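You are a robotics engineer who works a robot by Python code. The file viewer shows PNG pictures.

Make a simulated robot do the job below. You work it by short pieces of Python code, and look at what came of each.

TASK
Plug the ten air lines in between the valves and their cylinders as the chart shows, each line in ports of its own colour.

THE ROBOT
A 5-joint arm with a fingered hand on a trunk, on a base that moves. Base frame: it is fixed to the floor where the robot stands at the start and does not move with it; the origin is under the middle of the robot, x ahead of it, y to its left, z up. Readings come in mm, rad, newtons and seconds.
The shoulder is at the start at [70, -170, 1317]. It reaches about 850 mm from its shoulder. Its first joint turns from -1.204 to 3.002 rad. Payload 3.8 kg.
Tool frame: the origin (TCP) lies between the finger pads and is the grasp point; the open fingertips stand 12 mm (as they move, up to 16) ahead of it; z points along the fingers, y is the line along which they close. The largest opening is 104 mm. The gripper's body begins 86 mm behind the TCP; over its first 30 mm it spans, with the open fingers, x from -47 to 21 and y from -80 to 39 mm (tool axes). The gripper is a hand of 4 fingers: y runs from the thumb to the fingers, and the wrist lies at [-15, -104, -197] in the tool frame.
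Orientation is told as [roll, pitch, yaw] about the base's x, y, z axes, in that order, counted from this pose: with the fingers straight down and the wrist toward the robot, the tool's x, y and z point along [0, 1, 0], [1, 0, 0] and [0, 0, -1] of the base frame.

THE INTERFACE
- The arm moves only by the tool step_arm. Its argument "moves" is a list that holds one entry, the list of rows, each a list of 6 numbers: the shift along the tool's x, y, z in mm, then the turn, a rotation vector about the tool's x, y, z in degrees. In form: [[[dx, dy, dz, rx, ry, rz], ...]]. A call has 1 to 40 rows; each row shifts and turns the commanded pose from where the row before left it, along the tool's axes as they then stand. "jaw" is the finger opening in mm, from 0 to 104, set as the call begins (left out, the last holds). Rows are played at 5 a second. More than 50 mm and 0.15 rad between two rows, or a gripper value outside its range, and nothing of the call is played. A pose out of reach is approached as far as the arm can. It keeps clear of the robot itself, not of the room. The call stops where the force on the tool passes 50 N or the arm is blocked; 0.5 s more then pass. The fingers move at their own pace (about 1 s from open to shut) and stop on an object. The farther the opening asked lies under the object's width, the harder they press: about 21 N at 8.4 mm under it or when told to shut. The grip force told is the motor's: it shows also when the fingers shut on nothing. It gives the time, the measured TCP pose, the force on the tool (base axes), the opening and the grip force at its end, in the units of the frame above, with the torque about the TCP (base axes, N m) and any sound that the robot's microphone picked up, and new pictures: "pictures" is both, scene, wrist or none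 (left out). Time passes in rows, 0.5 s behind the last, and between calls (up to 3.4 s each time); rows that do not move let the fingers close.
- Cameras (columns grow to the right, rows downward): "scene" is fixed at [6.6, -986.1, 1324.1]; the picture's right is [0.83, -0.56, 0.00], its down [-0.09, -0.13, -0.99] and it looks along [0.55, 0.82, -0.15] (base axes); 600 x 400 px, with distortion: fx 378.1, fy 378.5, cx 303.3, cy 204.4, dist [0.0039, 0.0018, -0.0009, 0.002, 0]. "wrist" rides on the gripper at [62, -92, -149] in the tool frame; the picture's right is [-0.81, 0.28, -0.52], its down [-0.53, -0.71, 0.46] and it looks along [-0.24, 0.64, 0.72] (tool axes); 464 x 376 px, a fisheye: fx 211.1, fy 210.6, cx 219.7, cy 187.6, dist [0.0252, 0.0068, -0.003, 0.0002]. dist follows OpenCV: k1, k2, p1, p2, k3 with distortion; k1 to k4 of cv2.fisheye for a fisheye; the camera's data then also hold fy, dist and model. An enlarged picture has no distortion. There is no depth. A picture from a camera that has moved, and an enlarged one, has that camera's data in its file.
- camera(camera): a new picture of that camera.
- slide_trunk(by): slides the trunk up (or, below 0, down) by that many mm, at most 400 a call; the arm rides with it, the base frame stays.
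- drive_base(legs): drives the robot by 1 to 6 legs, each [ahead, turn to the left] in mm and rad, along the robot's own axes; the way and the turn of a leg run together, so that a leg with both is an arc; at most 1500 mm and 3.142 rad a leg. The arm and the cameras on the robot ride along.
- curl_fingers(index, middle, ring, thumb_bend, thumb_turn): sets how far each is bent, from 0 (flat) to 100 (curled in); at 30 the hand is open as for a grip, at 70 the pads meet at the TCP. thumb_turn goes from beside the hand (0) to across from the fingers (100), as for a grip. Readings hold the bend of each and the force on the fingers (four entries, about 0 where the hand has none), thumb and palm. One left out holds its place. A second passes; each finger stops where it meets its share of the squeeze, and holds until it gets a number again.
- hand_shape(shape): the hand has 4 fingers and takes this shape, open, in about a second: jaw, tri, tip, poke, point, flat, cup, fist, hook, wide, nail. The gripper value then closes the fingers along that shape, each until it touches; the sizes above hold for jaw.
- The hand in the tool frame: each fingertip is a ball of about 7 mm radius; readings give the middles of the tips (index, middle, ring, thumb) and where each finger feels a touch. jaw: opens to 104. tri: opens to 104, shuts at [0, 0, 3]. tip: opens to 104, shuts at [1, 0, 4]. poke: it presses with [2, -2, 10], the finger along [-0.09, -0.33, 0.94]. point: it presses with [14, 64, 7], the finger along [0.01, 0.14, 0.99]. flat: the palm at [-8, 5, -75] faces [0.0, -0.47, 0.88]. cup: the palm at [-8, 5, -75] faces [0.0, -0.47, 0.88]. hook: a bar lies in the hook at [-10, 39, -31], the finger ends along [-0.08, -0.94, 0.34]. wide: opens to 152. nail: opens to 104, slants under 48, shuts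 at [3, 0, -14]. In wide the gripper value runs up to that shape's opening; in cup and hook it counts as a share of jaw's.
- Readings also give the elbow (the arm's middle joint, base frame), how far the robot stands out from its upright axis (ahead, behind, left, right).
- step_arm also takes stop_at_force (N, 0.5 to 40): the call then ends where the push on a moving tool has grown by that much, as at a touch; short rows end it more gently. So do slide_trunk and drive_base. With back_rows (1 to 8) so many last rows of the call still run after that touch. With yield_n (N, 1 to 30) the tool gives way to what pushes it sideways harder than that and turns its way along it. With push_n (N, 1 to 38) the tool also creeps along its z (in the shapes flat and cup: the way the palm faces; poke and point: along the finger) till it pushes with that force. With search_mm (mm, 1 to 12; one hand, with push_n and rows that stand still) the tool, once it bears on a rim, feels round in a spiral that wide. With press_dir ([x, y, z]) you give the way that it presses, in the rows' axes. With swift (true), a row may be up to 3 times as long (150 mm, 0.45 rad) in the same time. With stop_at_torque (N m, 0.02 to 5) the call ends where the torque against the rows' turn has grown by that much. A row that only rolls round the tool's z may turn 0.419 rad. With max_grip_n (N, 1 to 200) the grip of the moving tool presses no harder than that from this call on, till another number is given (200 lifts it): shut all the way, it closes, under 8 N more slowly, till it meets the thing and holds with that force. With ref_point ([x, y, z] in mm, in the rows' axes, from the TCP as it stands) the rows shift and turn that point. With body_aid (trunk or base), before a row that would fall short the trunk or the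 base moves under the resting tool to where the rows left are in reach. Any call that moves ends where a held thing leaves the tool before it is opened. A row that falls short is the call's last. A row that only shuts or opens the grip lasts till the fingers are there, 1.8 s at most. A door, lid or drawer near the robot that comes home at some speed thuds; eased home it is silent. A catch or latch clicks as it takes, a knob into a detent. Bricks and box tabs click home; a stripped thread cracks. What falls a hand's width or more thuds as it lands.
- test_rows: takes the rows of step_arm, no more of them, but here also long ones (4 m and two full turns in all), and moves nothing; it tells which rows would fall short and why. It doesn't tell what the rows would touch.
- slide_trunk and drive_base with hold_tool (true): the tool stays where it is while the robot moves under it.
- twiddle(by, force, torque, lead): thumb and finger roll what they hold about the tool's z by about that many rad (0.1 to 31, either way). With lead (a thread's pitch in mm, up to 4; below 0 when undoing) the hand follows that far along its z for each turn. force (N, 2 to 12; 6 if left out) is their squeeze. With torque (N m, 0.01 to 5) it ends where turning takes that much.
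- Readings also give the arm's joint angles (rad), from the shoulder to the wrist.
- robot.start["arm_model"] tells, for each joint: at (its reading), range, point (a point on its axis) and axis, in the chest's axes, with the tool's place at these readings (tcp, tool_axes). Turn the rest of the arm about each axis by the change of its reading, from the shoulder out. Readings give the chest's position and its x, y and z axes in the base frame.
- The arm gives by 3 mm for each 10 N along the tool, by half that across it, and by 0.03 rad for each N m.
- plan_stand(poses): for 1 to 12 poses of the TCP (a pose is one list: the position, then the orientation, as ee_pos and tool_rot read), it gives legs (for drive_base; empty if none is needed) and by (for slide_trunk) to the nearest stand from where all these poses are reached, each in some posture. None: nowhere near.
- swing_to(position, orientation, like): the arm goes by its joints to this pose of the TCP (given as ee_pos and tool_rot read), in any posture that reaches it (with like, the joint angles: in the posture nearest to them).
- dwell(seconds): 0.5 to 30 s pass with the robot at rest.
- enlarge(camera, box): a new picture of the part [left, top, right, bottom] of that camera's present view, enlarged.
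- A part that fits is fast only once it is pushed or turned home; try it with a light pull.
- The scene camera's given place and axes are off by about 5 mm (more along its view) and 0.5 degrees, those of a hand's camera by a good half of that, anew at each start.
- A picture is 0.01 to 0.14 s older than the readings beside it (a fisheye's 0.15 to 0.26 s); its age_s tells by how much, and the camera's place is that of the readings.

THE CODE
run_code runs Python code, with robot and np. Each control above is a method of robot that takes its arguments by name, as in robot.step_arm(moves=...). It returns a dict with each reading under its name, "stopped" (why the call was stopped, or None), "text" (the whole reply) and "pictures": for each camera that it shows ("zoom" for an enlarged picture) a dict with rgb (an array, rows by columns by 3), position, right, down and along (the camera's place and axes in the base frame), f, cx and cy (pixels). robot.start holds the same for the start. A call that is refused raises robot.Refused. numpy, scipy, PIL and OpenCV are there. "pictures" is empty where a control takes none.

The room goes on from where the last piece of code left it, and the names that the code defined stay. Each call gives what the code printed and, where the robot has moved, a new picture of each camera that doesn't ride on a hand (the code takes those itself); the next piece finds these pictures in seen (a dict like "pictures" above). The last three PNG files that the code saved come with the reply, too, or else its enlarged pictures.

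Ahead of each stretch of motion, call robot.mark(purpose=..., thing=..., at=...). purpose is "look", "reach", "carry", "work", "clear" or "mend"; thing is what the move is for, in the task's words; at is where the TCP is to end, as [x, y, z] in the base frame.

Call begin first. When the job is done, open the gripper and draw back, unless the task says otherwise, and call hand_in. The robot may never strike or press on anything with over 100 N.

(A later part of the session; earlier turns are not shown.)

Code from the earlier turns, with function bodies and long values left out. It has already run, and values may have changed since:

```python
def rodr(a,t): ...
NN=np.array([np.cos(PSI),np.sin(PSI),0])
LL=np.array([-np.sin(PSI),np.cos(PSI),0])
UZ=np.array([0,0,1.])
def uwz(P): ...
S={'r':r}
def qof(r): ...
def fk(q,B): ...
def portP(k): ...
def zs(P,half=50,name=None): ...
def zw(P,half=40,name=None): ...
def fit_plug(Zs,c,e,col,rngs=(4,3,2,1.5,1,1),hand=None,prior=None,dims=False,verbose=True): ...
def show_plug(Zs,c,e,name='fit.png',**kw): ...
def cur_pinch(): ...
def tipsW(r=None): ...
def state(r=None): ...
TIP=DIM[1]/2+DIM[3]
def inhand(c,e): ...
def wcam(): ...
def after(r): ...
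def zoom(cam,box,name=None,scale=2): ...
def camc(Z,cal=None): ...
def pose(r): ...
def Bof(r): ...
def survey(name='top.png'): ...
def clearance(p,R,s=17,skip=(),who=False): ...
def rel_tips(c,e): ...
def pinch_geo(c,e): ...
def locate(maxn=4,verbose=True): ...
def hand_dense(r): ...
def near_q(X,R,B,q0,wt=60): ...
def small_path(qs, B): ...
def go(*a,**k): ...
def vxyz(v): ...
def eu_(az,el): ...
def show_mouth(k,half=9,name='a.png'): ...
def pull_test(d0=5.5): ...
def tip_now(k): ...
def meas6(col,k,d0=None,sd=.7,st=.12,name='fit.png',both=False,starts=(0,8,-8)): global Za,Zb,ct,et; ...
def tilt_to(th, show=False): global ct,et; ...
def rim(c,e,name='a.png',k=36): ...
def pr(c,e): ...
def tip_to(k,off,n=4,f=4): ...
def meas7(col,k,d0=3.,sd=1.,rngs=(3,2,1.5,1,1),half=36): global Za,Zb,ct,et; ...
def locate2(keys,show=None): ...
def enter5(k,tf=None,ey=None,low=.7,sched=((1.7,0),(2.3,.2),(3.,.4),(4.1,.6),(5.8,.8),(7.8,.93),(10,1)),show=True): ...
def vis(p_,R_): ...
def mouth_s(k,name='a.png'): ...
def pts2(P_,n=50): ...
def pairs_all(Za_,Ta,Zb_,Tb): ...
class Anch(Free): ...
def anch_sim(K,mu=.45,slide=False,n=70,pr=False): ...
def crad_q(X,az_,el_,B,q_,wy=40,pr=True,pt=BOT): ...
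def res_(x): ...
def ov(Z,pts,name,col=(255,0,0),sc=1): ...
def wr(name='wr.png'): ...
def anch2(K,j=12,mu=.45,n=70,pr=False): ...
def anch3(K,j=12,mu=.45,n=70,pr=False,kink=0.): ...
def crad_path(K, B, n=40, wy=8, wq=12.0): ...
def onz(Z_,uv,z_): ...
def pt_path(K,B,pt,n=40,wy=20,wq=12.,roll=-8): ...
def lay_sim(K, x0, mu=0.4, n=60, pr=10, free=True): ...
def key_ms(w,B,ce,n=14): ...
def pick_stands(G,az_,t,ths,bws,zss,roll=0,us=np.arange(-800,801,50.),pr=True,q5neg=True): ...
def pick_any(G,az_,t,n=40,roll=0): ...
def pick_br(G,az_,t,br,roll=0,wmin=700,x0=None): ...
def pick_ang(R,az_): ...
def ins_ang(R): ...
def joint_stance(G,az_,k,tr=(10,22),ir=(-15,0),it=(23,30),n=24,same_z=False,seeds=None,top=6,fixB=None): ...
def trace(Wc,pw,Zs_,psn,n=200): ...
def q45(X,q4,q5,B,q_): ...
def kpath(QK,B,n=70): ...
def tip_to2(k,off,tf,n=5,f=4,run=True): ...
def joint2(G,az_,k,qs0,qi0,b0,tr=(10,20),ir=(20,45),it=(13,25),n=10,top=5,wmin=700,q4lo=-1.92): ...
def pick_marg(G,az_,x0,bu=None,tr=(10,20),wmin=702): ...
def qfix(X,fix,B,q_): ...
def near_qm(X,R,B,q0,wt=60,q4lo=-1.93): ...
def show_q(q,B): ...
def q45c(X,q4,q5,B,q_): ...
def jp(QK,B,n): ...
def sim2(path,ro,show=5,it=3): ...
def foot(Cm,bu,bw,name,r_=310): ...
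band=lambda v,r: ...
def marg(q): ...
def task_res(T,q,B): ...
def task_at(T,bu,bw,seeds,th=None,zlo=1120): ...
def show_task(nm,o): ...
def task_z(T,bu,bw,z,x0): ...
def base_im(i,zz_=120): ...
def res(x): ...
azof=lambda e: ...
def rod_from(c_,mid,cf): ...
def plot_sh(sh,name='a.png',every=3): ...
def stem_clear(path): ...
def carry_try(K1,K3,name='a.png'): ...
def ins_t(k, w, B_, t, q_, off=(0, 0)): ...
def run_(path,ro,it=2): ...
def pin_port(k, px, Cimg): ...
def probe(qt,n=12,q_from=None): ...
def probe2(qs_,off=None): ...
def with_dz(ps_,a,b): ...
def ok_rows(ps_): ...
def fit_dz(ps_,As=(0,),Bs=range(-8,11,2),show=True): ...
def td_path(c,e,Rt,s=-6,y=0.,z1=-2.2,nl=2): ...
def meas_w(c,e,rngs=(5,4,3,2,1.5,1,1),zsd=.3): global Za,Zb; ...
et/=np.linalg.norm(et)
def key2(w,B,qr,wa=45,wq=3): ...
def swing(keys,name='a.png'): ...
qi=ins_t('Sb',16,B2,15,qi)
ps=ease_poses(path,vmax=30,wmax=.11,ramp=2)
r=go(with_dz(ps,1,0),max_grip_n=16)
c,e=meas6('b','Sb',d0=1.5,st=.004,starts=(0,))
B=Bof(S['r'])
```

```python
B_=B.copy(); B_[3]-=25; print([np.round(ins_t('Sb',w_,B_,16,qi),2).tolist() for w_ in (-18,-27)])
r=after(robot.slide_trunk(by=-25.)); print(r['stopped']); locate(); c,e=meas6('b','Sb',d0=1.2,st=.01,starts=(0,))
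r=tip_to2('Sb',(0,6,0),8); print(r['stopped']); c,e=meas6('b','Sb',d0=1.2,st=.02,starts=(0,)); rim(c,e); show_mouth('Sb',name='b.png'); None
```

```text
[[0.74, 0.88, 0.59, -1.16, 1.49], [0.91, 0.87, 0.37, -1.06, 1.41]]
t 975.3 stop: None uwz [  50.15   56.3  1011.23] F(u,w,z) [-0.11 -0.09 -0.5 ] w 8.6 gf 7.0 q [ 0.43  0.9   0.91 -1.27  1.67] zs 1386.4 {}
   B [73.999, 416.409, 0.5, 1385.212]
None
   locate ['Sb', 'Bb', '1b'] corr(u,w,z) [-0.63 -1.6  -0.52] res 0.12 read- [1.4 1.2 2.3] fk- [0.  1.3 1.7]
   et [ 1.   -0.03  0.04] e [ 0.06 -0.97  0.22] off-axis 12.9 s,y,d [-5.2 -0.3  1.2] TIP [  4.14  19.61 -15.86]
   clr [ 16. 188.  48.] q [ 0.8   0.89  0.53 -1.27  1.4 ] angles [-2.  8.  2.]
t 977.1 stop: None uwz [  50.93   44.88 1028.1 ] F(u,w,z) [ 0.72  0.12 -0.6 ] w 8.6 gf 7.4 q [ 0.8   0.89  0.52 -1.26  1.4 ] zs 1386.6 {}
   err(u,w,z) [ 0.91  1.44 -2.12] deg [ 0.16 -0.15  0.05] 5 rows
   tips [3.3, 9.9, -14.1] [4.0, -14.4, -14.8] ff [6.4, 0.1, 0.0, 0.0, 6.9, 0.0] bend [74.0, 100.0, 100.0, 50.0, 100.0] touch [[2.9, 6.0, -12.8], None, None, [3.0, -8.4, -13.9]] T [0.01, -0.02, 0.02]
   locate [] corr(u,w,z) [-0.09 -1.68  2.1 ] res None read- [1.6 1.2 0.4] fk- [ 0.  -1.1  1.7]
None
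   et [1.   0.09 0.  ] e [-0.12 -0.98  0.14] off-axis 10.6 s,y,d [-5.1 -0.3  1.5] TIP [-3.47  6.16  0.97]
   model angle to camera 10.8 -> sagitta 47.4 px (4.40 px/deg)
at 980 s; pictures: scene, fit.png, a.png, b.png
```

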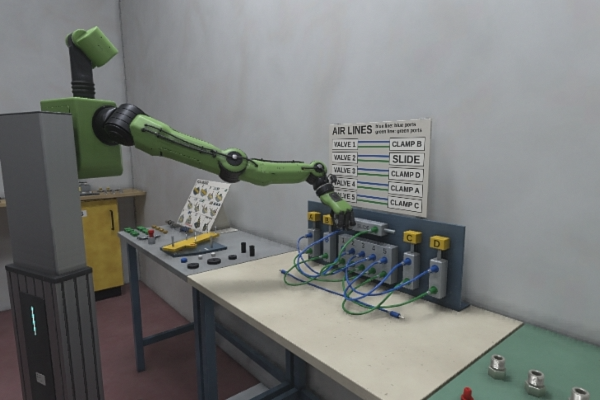

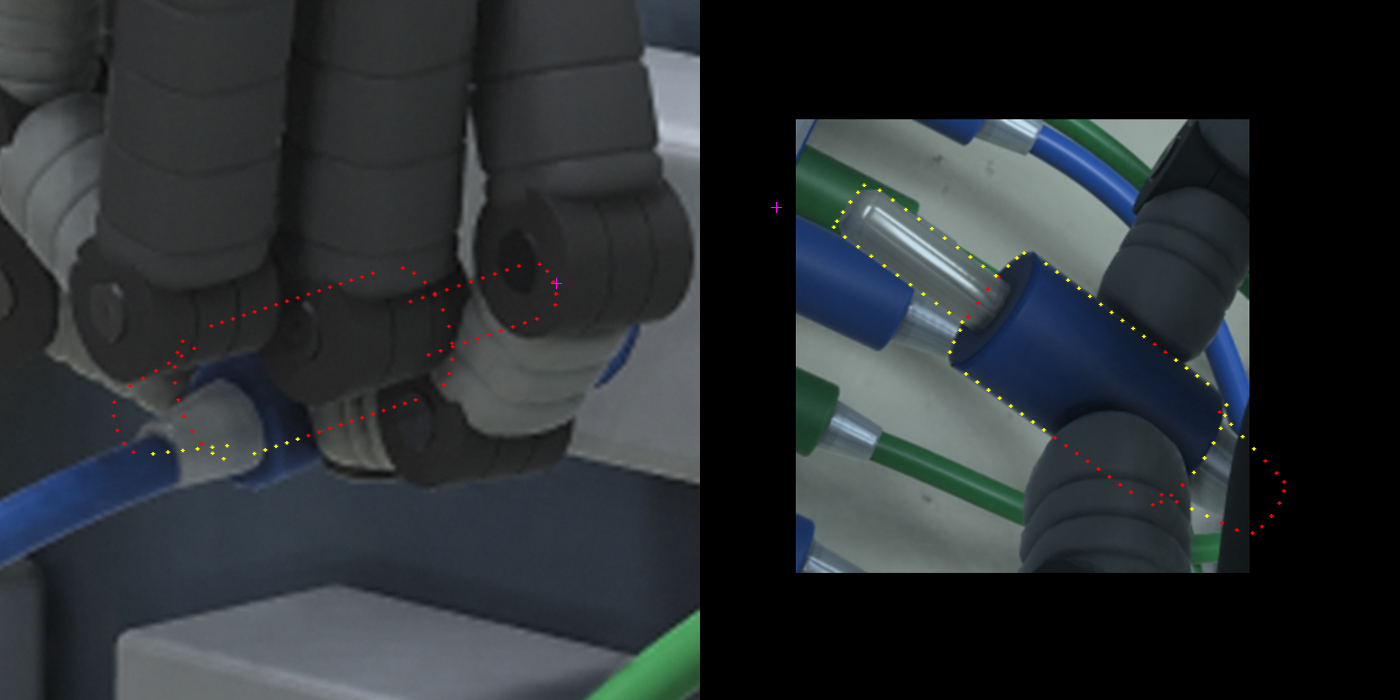

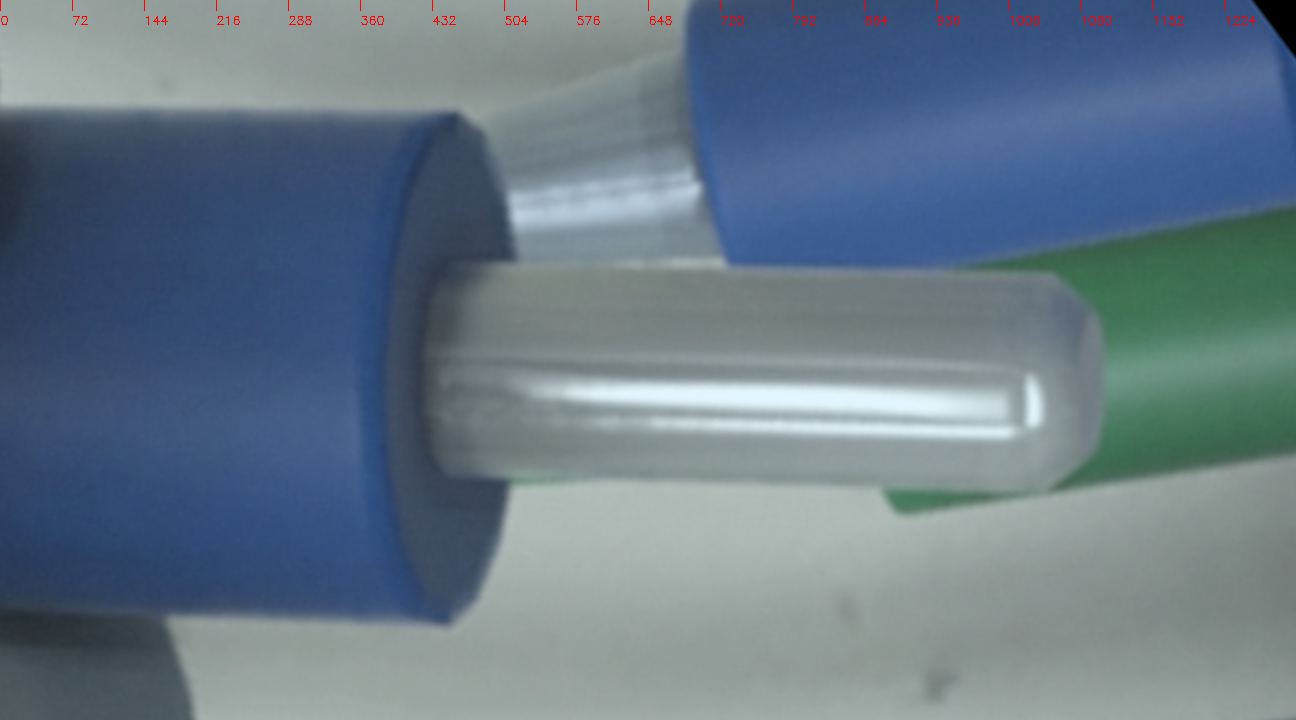

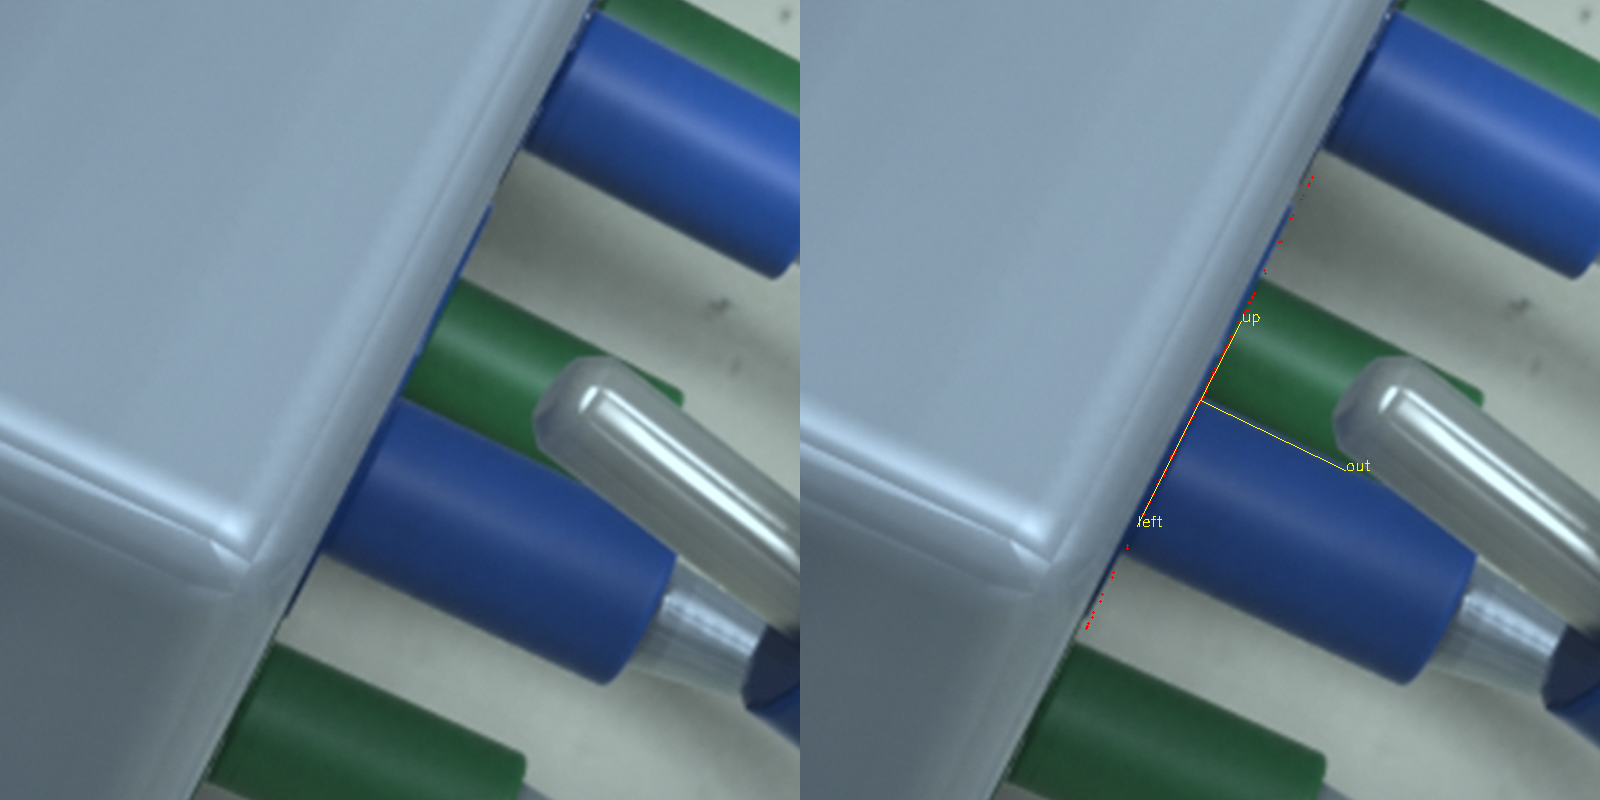

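```python
locate2(['2b','3b','1g','Bg','4b'],show='c.png'); tilt_to(15.2); c,e=meas6('b','Sb',d0=1.0,st=.004,starts=(0,)); print(np.degrees(np.arcsin(e@((camc(wcam())[0]-c-12.8*e)/np.linalg.norm(camc(wcam())[0]-c-12.8*e))))); show_mouth('Sb',name='b.png'); None
```

```text
locate2 ['2b', '3b', '1g', 'Bg', '4b'] corr(u,w,z) [-0.96 -1.51  1.18] res [0.23 0.12 0.24 0.28 0.19]
   et [ 1.    0.08 -0.06] e [-0.11 -0.97  0.2 ] off-axis 12.9 s,y,d [-5.1 -0.1  2. ] TIP [-4.18  6.5   1.76]
14.149397016485352
at 980 s; pictures: c.png, fit.png, b.png
```

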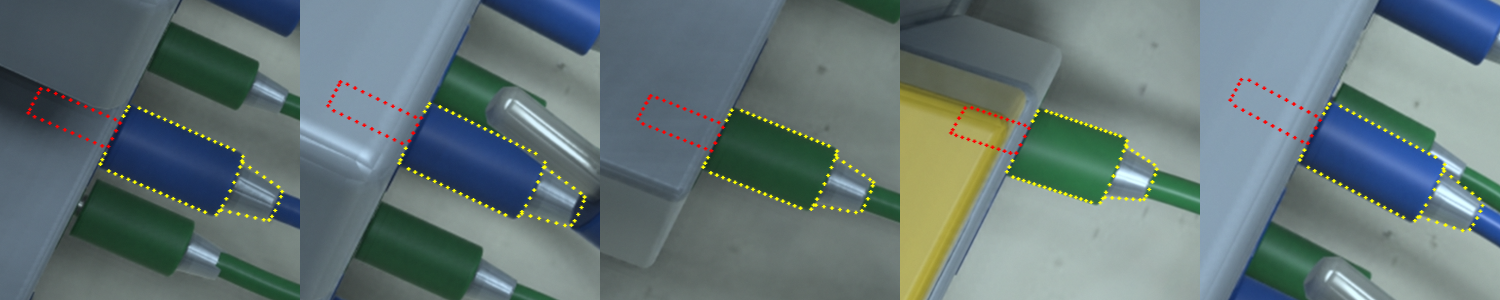

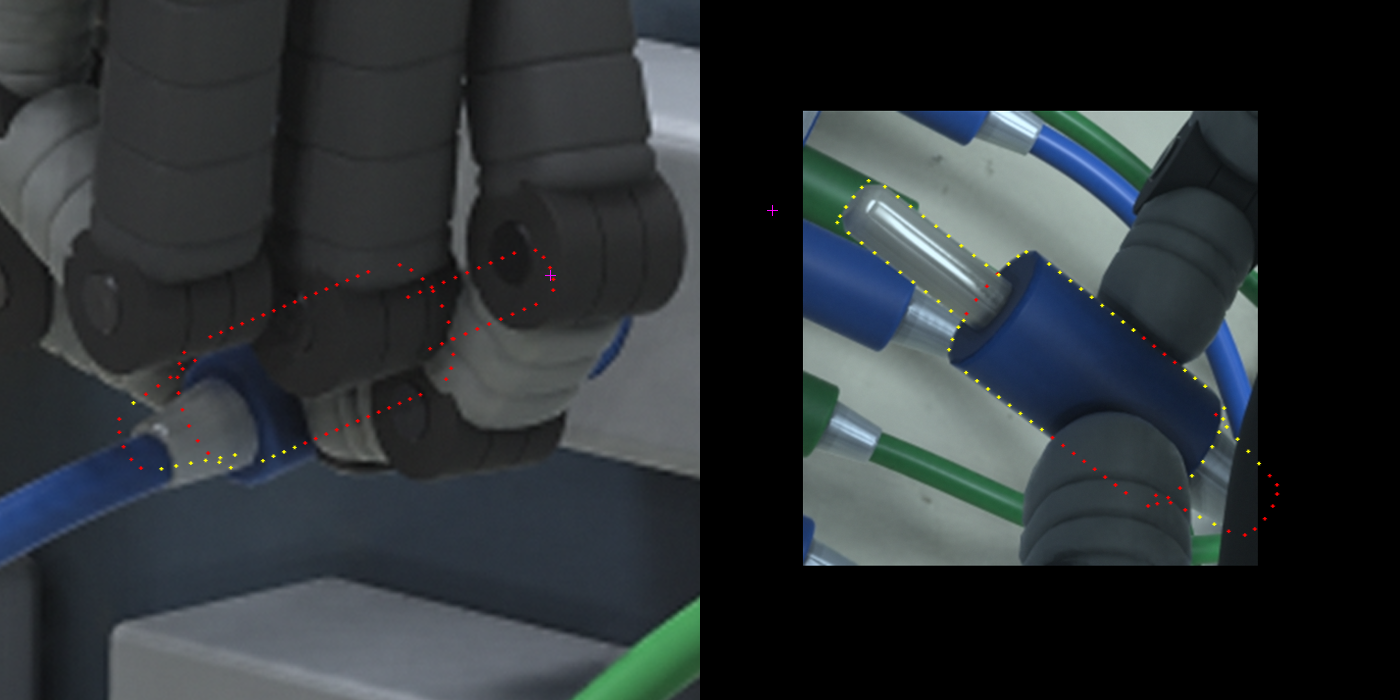

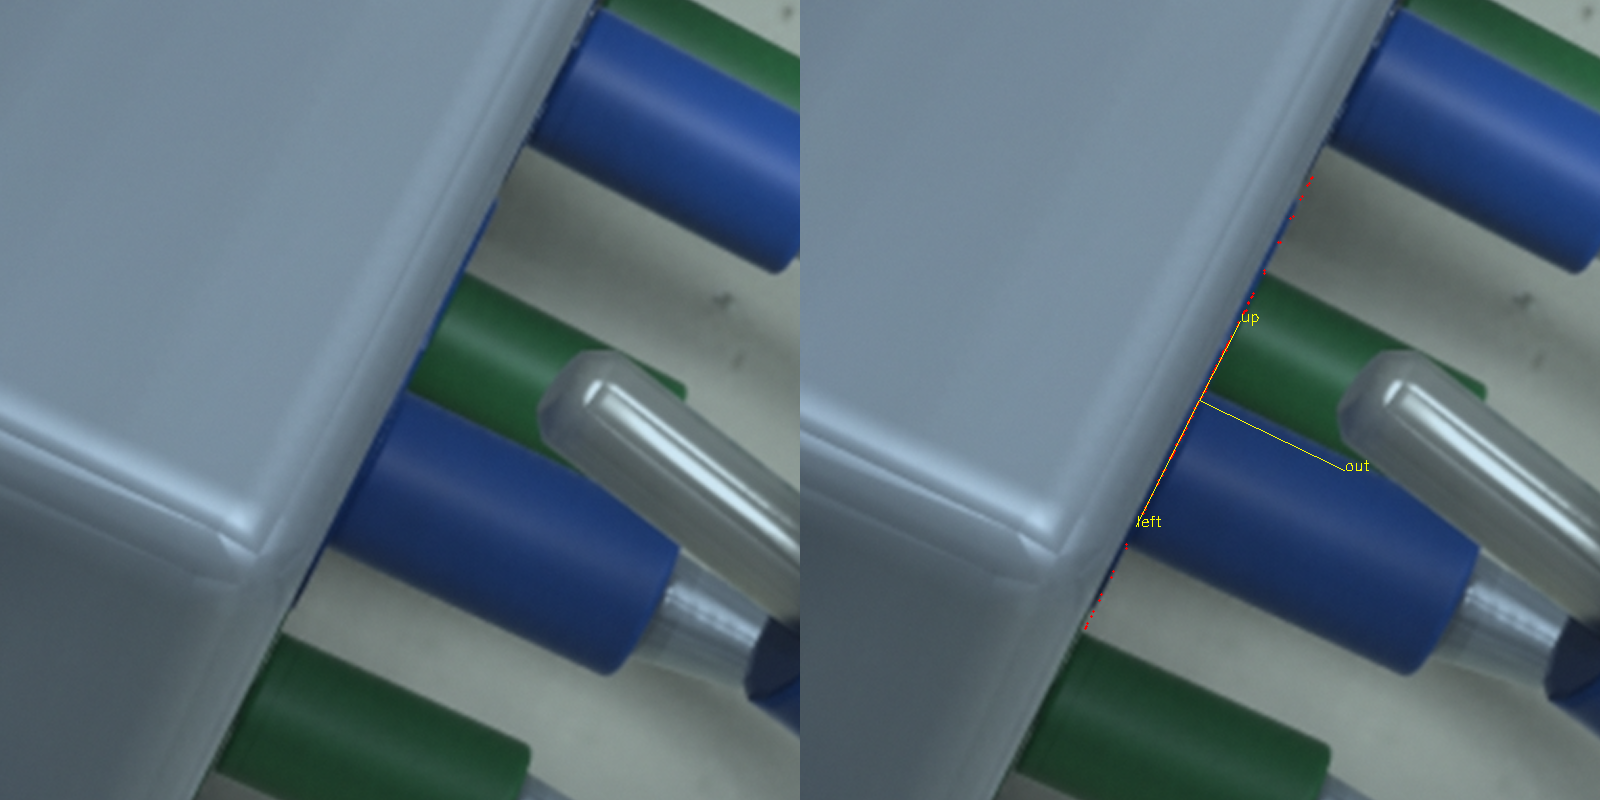

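```python
c,e=tilt_to(15.0); o_=camc(wcam())[0]; los=(c-o_)/np.linalg.norm(c-o_); ct,et=inhand(c+los*1.0,e); print(tip_now('Sb'))
ps=enter5('Sb',tf=17,ey=0.0)
robot.mark(purpose="work",thing="blue air line plug into SLIDE blue port",at=[float(v) for v in ps[-1][0]])
r=go(ps,stop_at_force=4.5); state(); print(r['stopped']); locate2(['2b','3b','1g','Bg']); print(tip_now('Sb')); show_mouth('Sb',name='a.png'); Z=zs(portP('Sb')-NN*25,16,'b.png')
```

```text
(array([-4.39,  6.77,  1.35]), array([-0.1 , -0.97,  0.21]))
   turn 11.2 off-axis 13.3 end q [ 0.6   0.9   0.76 -1.21  1.57] min clr [ 13. 185.  49.] full [ 10. 196.  53.] (1, 7, 3) NN in tool [0.96 0.   0.29]
t 982.4 stop: None uwz [  50.82   28.39 1034.78] F(u,w,z) [-0.18  3.84 -0.3 ] w 7.8 gf 15.4 q [ 0.61  0.9   0.76 -1.21  1.57] zs 1384.9 {}
   err(u,w,z) [ 1.69  2.75 -0.68] deg [ 0.13  0.13 -0.01] 9 rows
   tips [4.2, 9.4, -12.8] [0.7, -13.1, -14.6] ff [9.0, 0.0, 0.0, 0.1, 9.6, 0.0] bend [74.0, 100.0, 100.0, 50.0, 100.0] touch [[2.2, 4.6, -10.1], None, None, [-0.2, -7.7, -10.5]] T [0.03, -0.02, 0.0]
None
   locate2 ['2b', '3b', '1g', 'Bg'] corr(u,w,z) [-0.29 -1.75 -0.57] res [0.81 0.2  0.25 0.29]
(array([ 0.14, -6.69, 11.42]), array([-0.03, -0.93,  0.36]))
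at 983 s; pictures: scene, a.png, b.png
```

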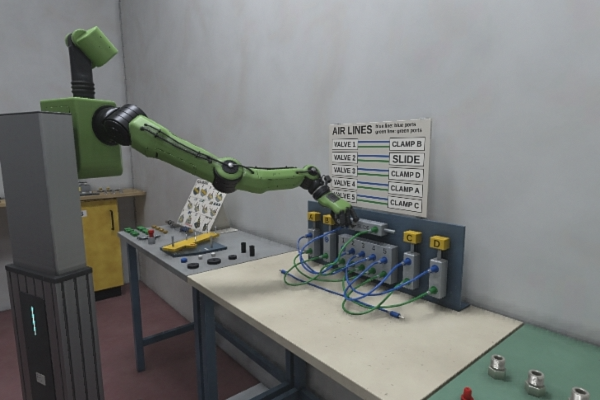

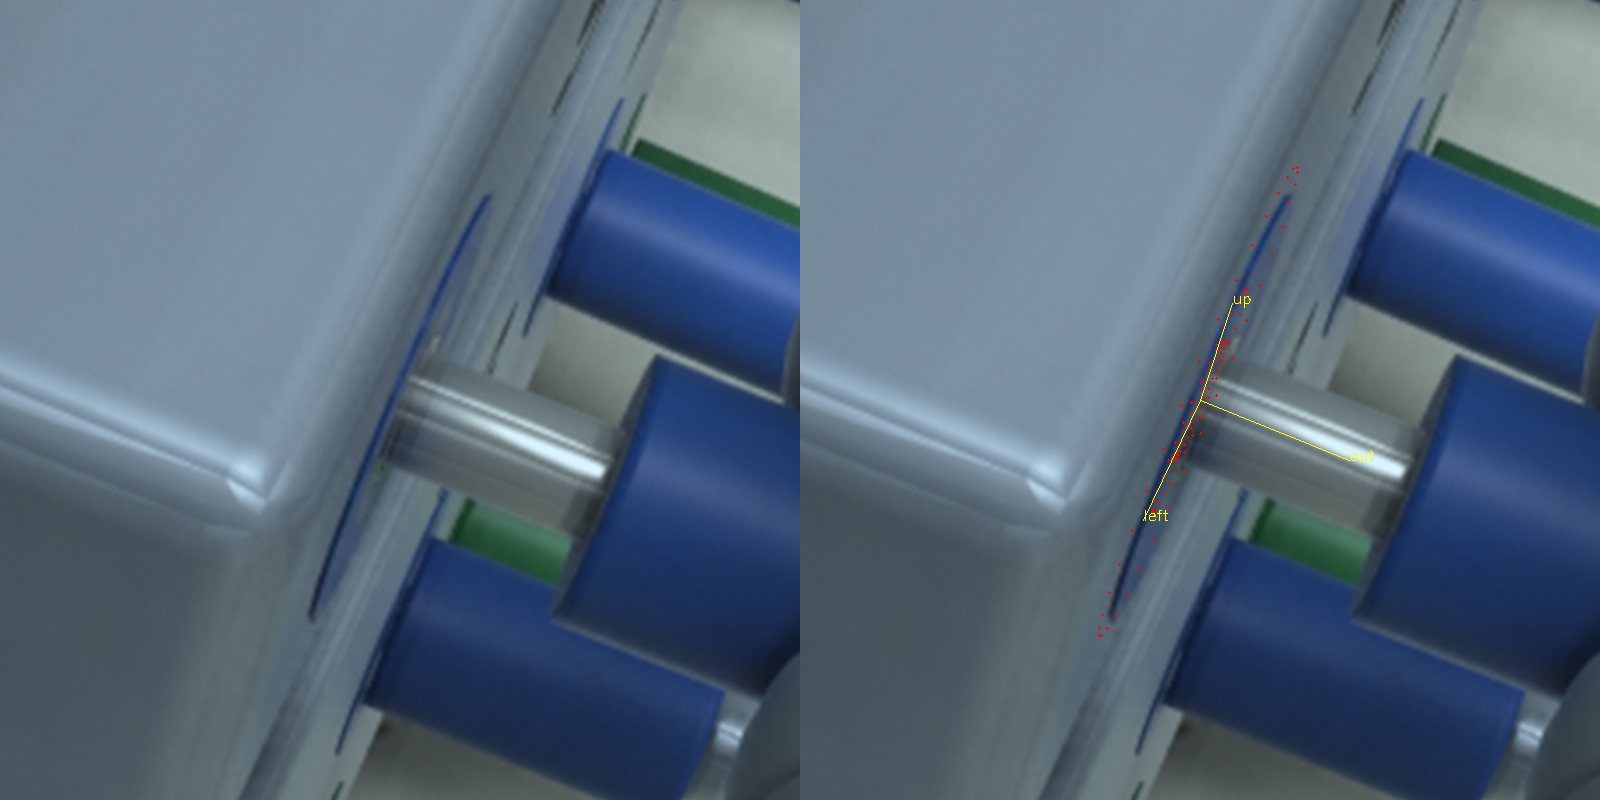

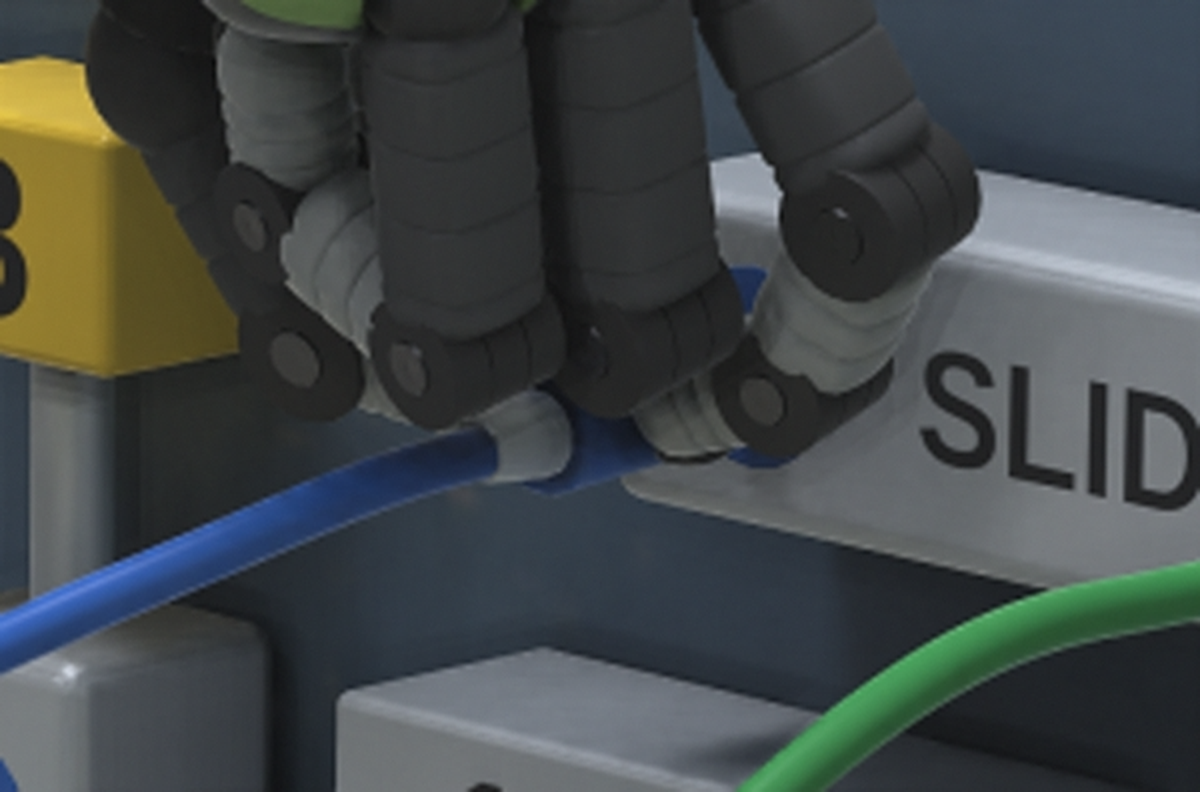

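```python
P=portP('Sb'); e_=vxyz(eu_(-90,4)); c_=P+NN*1-e_*(TIP-6.3); hd=hand_dense(S['r']); Zb=zw(c_+6*e_,26); Za=zs(c_,16)
def pr_(c,e): d=c+e*((P-c)@NN/(e@NN))-P; return np.r_[d@LL/.3,d[2]/.3]
c,e=fit_plug([Zb],c_,e_,'b',hand=hd,rngs=(5,4,3,2,1.5,1,1),prior=pr_); print(np.round(pinch_geo(c,e),1),rel_tips(c,e).round(1).tolist(),uwz(cur_pinch())); show_plug([Za,Zb],c,e,name='fit.png',size=700,hand=hd,half_mm=36,extra=tipsW()); rim(c,e)
```

```text
fit c [ 838.95  -21.57 1042.19] uwz [  47.57   24.36 1042.19] e(u,w,z) [0.174, -0.963, 0.205] n [35] med 0.13 sd [0.13 0.68 0.86 0.82 1.06]
[-1.5  5.7  6.8] [[-1.5, -4.9, 6.6], [-1.6, 18.0, 5.5]] [  51.99   28.21 1048.06]
   model angle to camera 16.3 -> sagitta 70.6 px (4.40 px/deg)
at 983 s; pictures: fit.png, a.png
```

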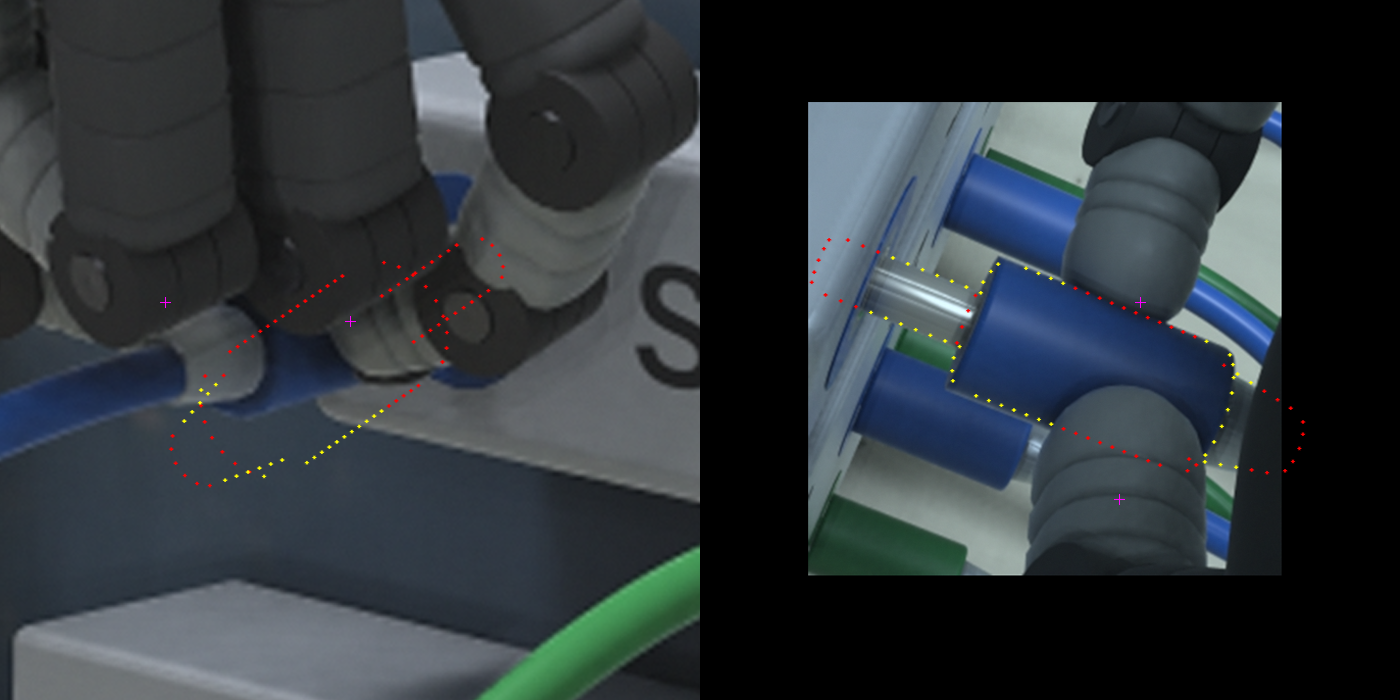

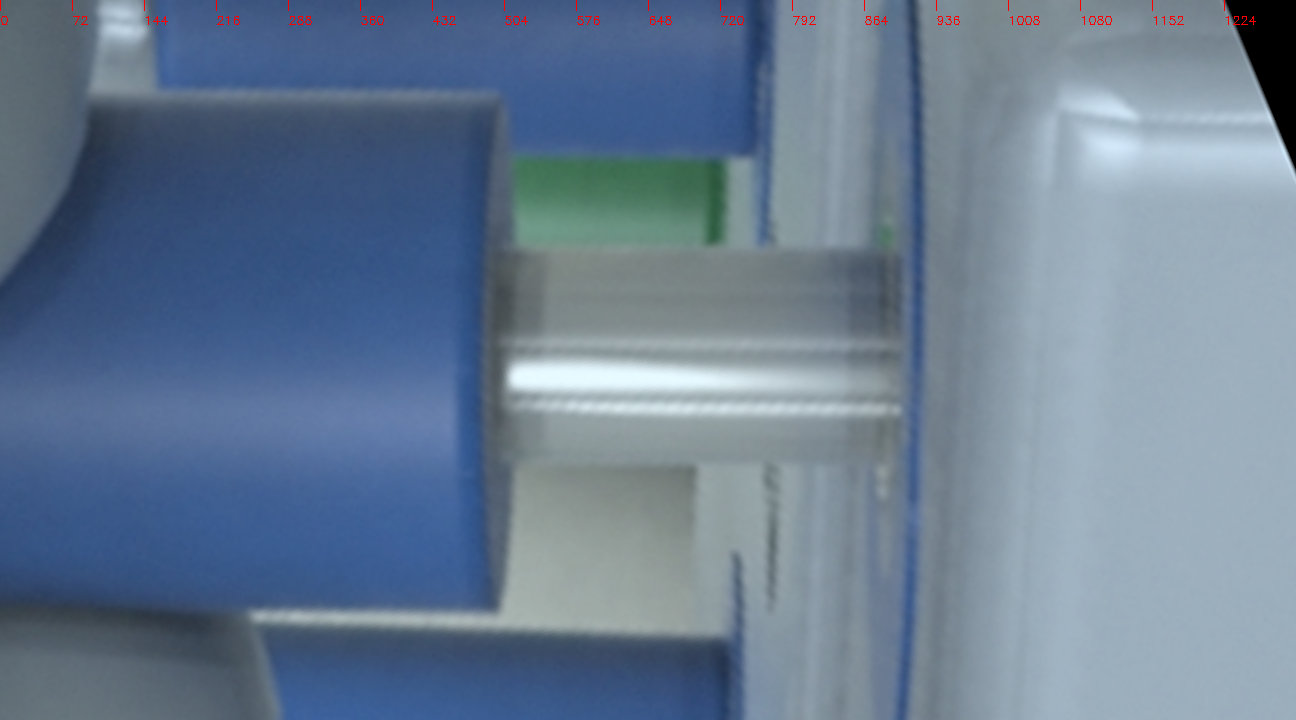

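```python
def press4(k,depth_now,lat=(0,0),extra=10.,f=24,pitch=0,hold=1):
    B=Bof(S['r']); X=cur_pinch(); R=pose(S['r'])[1]; q=qof(S['r']); qs=[]; dist=18.3-depth_now+extra; n=int(np.ceil(dist/3.4))
    for i in range(-hold,n):
        j=max(0,i+1); g=min(1,.5+2.5*j/n); q=near_q(X+NN*dist*j/n+(lat[0]*LL+lat[1]*UZ)*g,rodr(-LL,np.radians(pitch)*j/n)@R,B,q); qs.append(q)
    ps=small_path(qs,B); print('   end q',q,'clr',np.round(clearance(*ps[-3],10)),clearance(*ps[-3],10,who=True),'hand tilt',round(np.degrees(np.arcsin(ps[-3][1][:,2]@NN)),1))
    r=go(ps,stop_at_force=f,max_grip_n=200); state(); print(r.get('heard')); return r
r=press4('Sb',7.3,(0,-.6),extra=10,pitch=1.5); print(r['stopped']); show_mouth('Sb',name='a.png'); None
```

```text
end q [ 0.7   0.88  0.62 -1.08  1.53] clr [  4. 194.  52.] (1, 1, 3) hand tilt 19.1
t 985.3 stop: None uwz [  51.68   10.88 1037.05] F(u,w,z) [ 2.96 18.69  0.1 ] w 6.2 gf 21.2 q [ 0.7   0.88  0.63 -1.09  1.54] zs 1385.0 {'heard': 'snap'}
   err(u,w,z) [0.56 6.04 3.38] deg [-0.05 -0.13 -0.74] 8 rows
   tips [4.2, 9.4, -12.8] [-1.5, -13.1, -14.5] ff [20.7, 0.0, 0.0, 0.0, 24.8, 0.0] bend [74.0, 100.0, 100.0, 50.0, 100.0] touch [[3.1, 4.8, -8.9], None, None, [-1.3, -7.4, -10.7]] T [0.03, -0.19, -0.05]
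snap
None
at 985 s; pictures: scene, a.png
```

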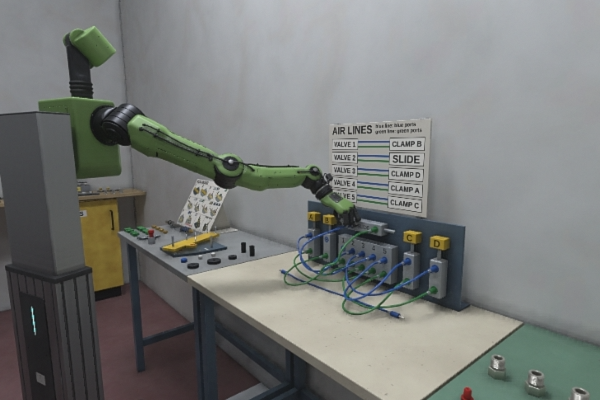

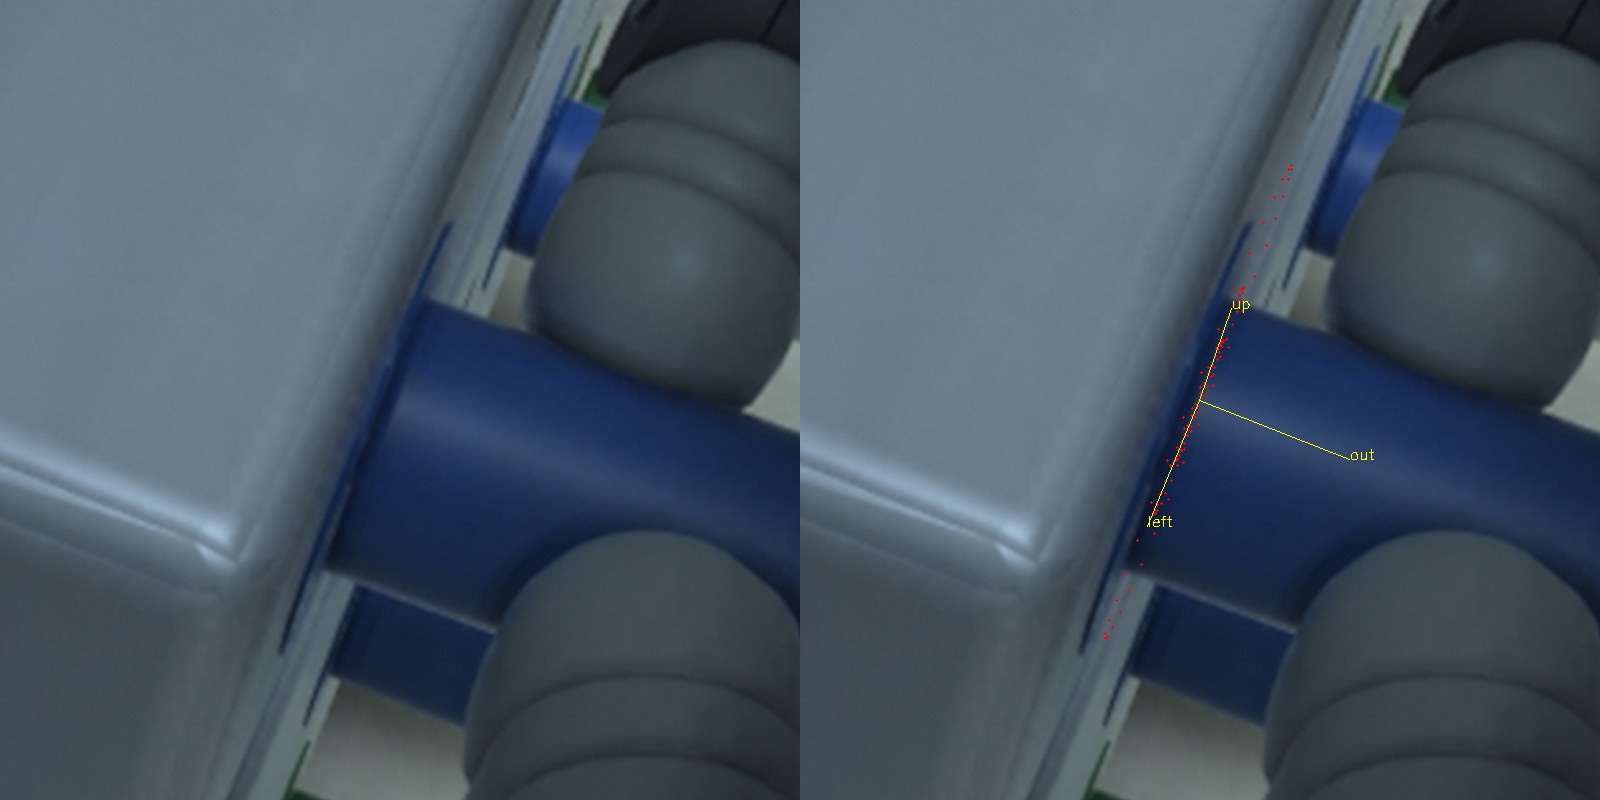

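```python
r=pull_test(d0=4.5); print(r['stopped'], np.array(r['contact_force'])@NN); show_mouth('Sb',name='a.png'); Zs=survey('top.png'); Z_now=zoom('scene',[270,180,420,300],'b.png')
```

```text
t 986.4 stop: None uwz [  51.76   15.   1035.23] F(u,w,z) [-2.58 -6.96 -1.1 ] w 5.8 gf 20.7 q [ 0.61  0.89  0.75 -1.17  1.58] zs 1385.9 {}
   err(u,w,z) [ -0.23 -10.04  -1.84] deg [0.06 0.04 0.7 ] 3 rows
   tips [4.3, 10.2, -11.4] [2.6, -12.9, -14.7] ff [20.8, 0.0, 0.1, 0.0, 18.1, 0.2] bend [74.0, 100.0, 100.0, 50.0, 100.0] touch [[5.8, 5.6, -8.1], None, None, [1.6, -7.6, -11.5]] T [0.06, 0.13, -0.06]
   locate [] corr(u,w,z) [-0.77 -1.01  1.85] res None read- [1.  0.  0.1] fk- [ 0.1 -0.7  1.7]
None 6.960392072650371
at 986 s; pictures: scene, a.png, top.png, b.png
```

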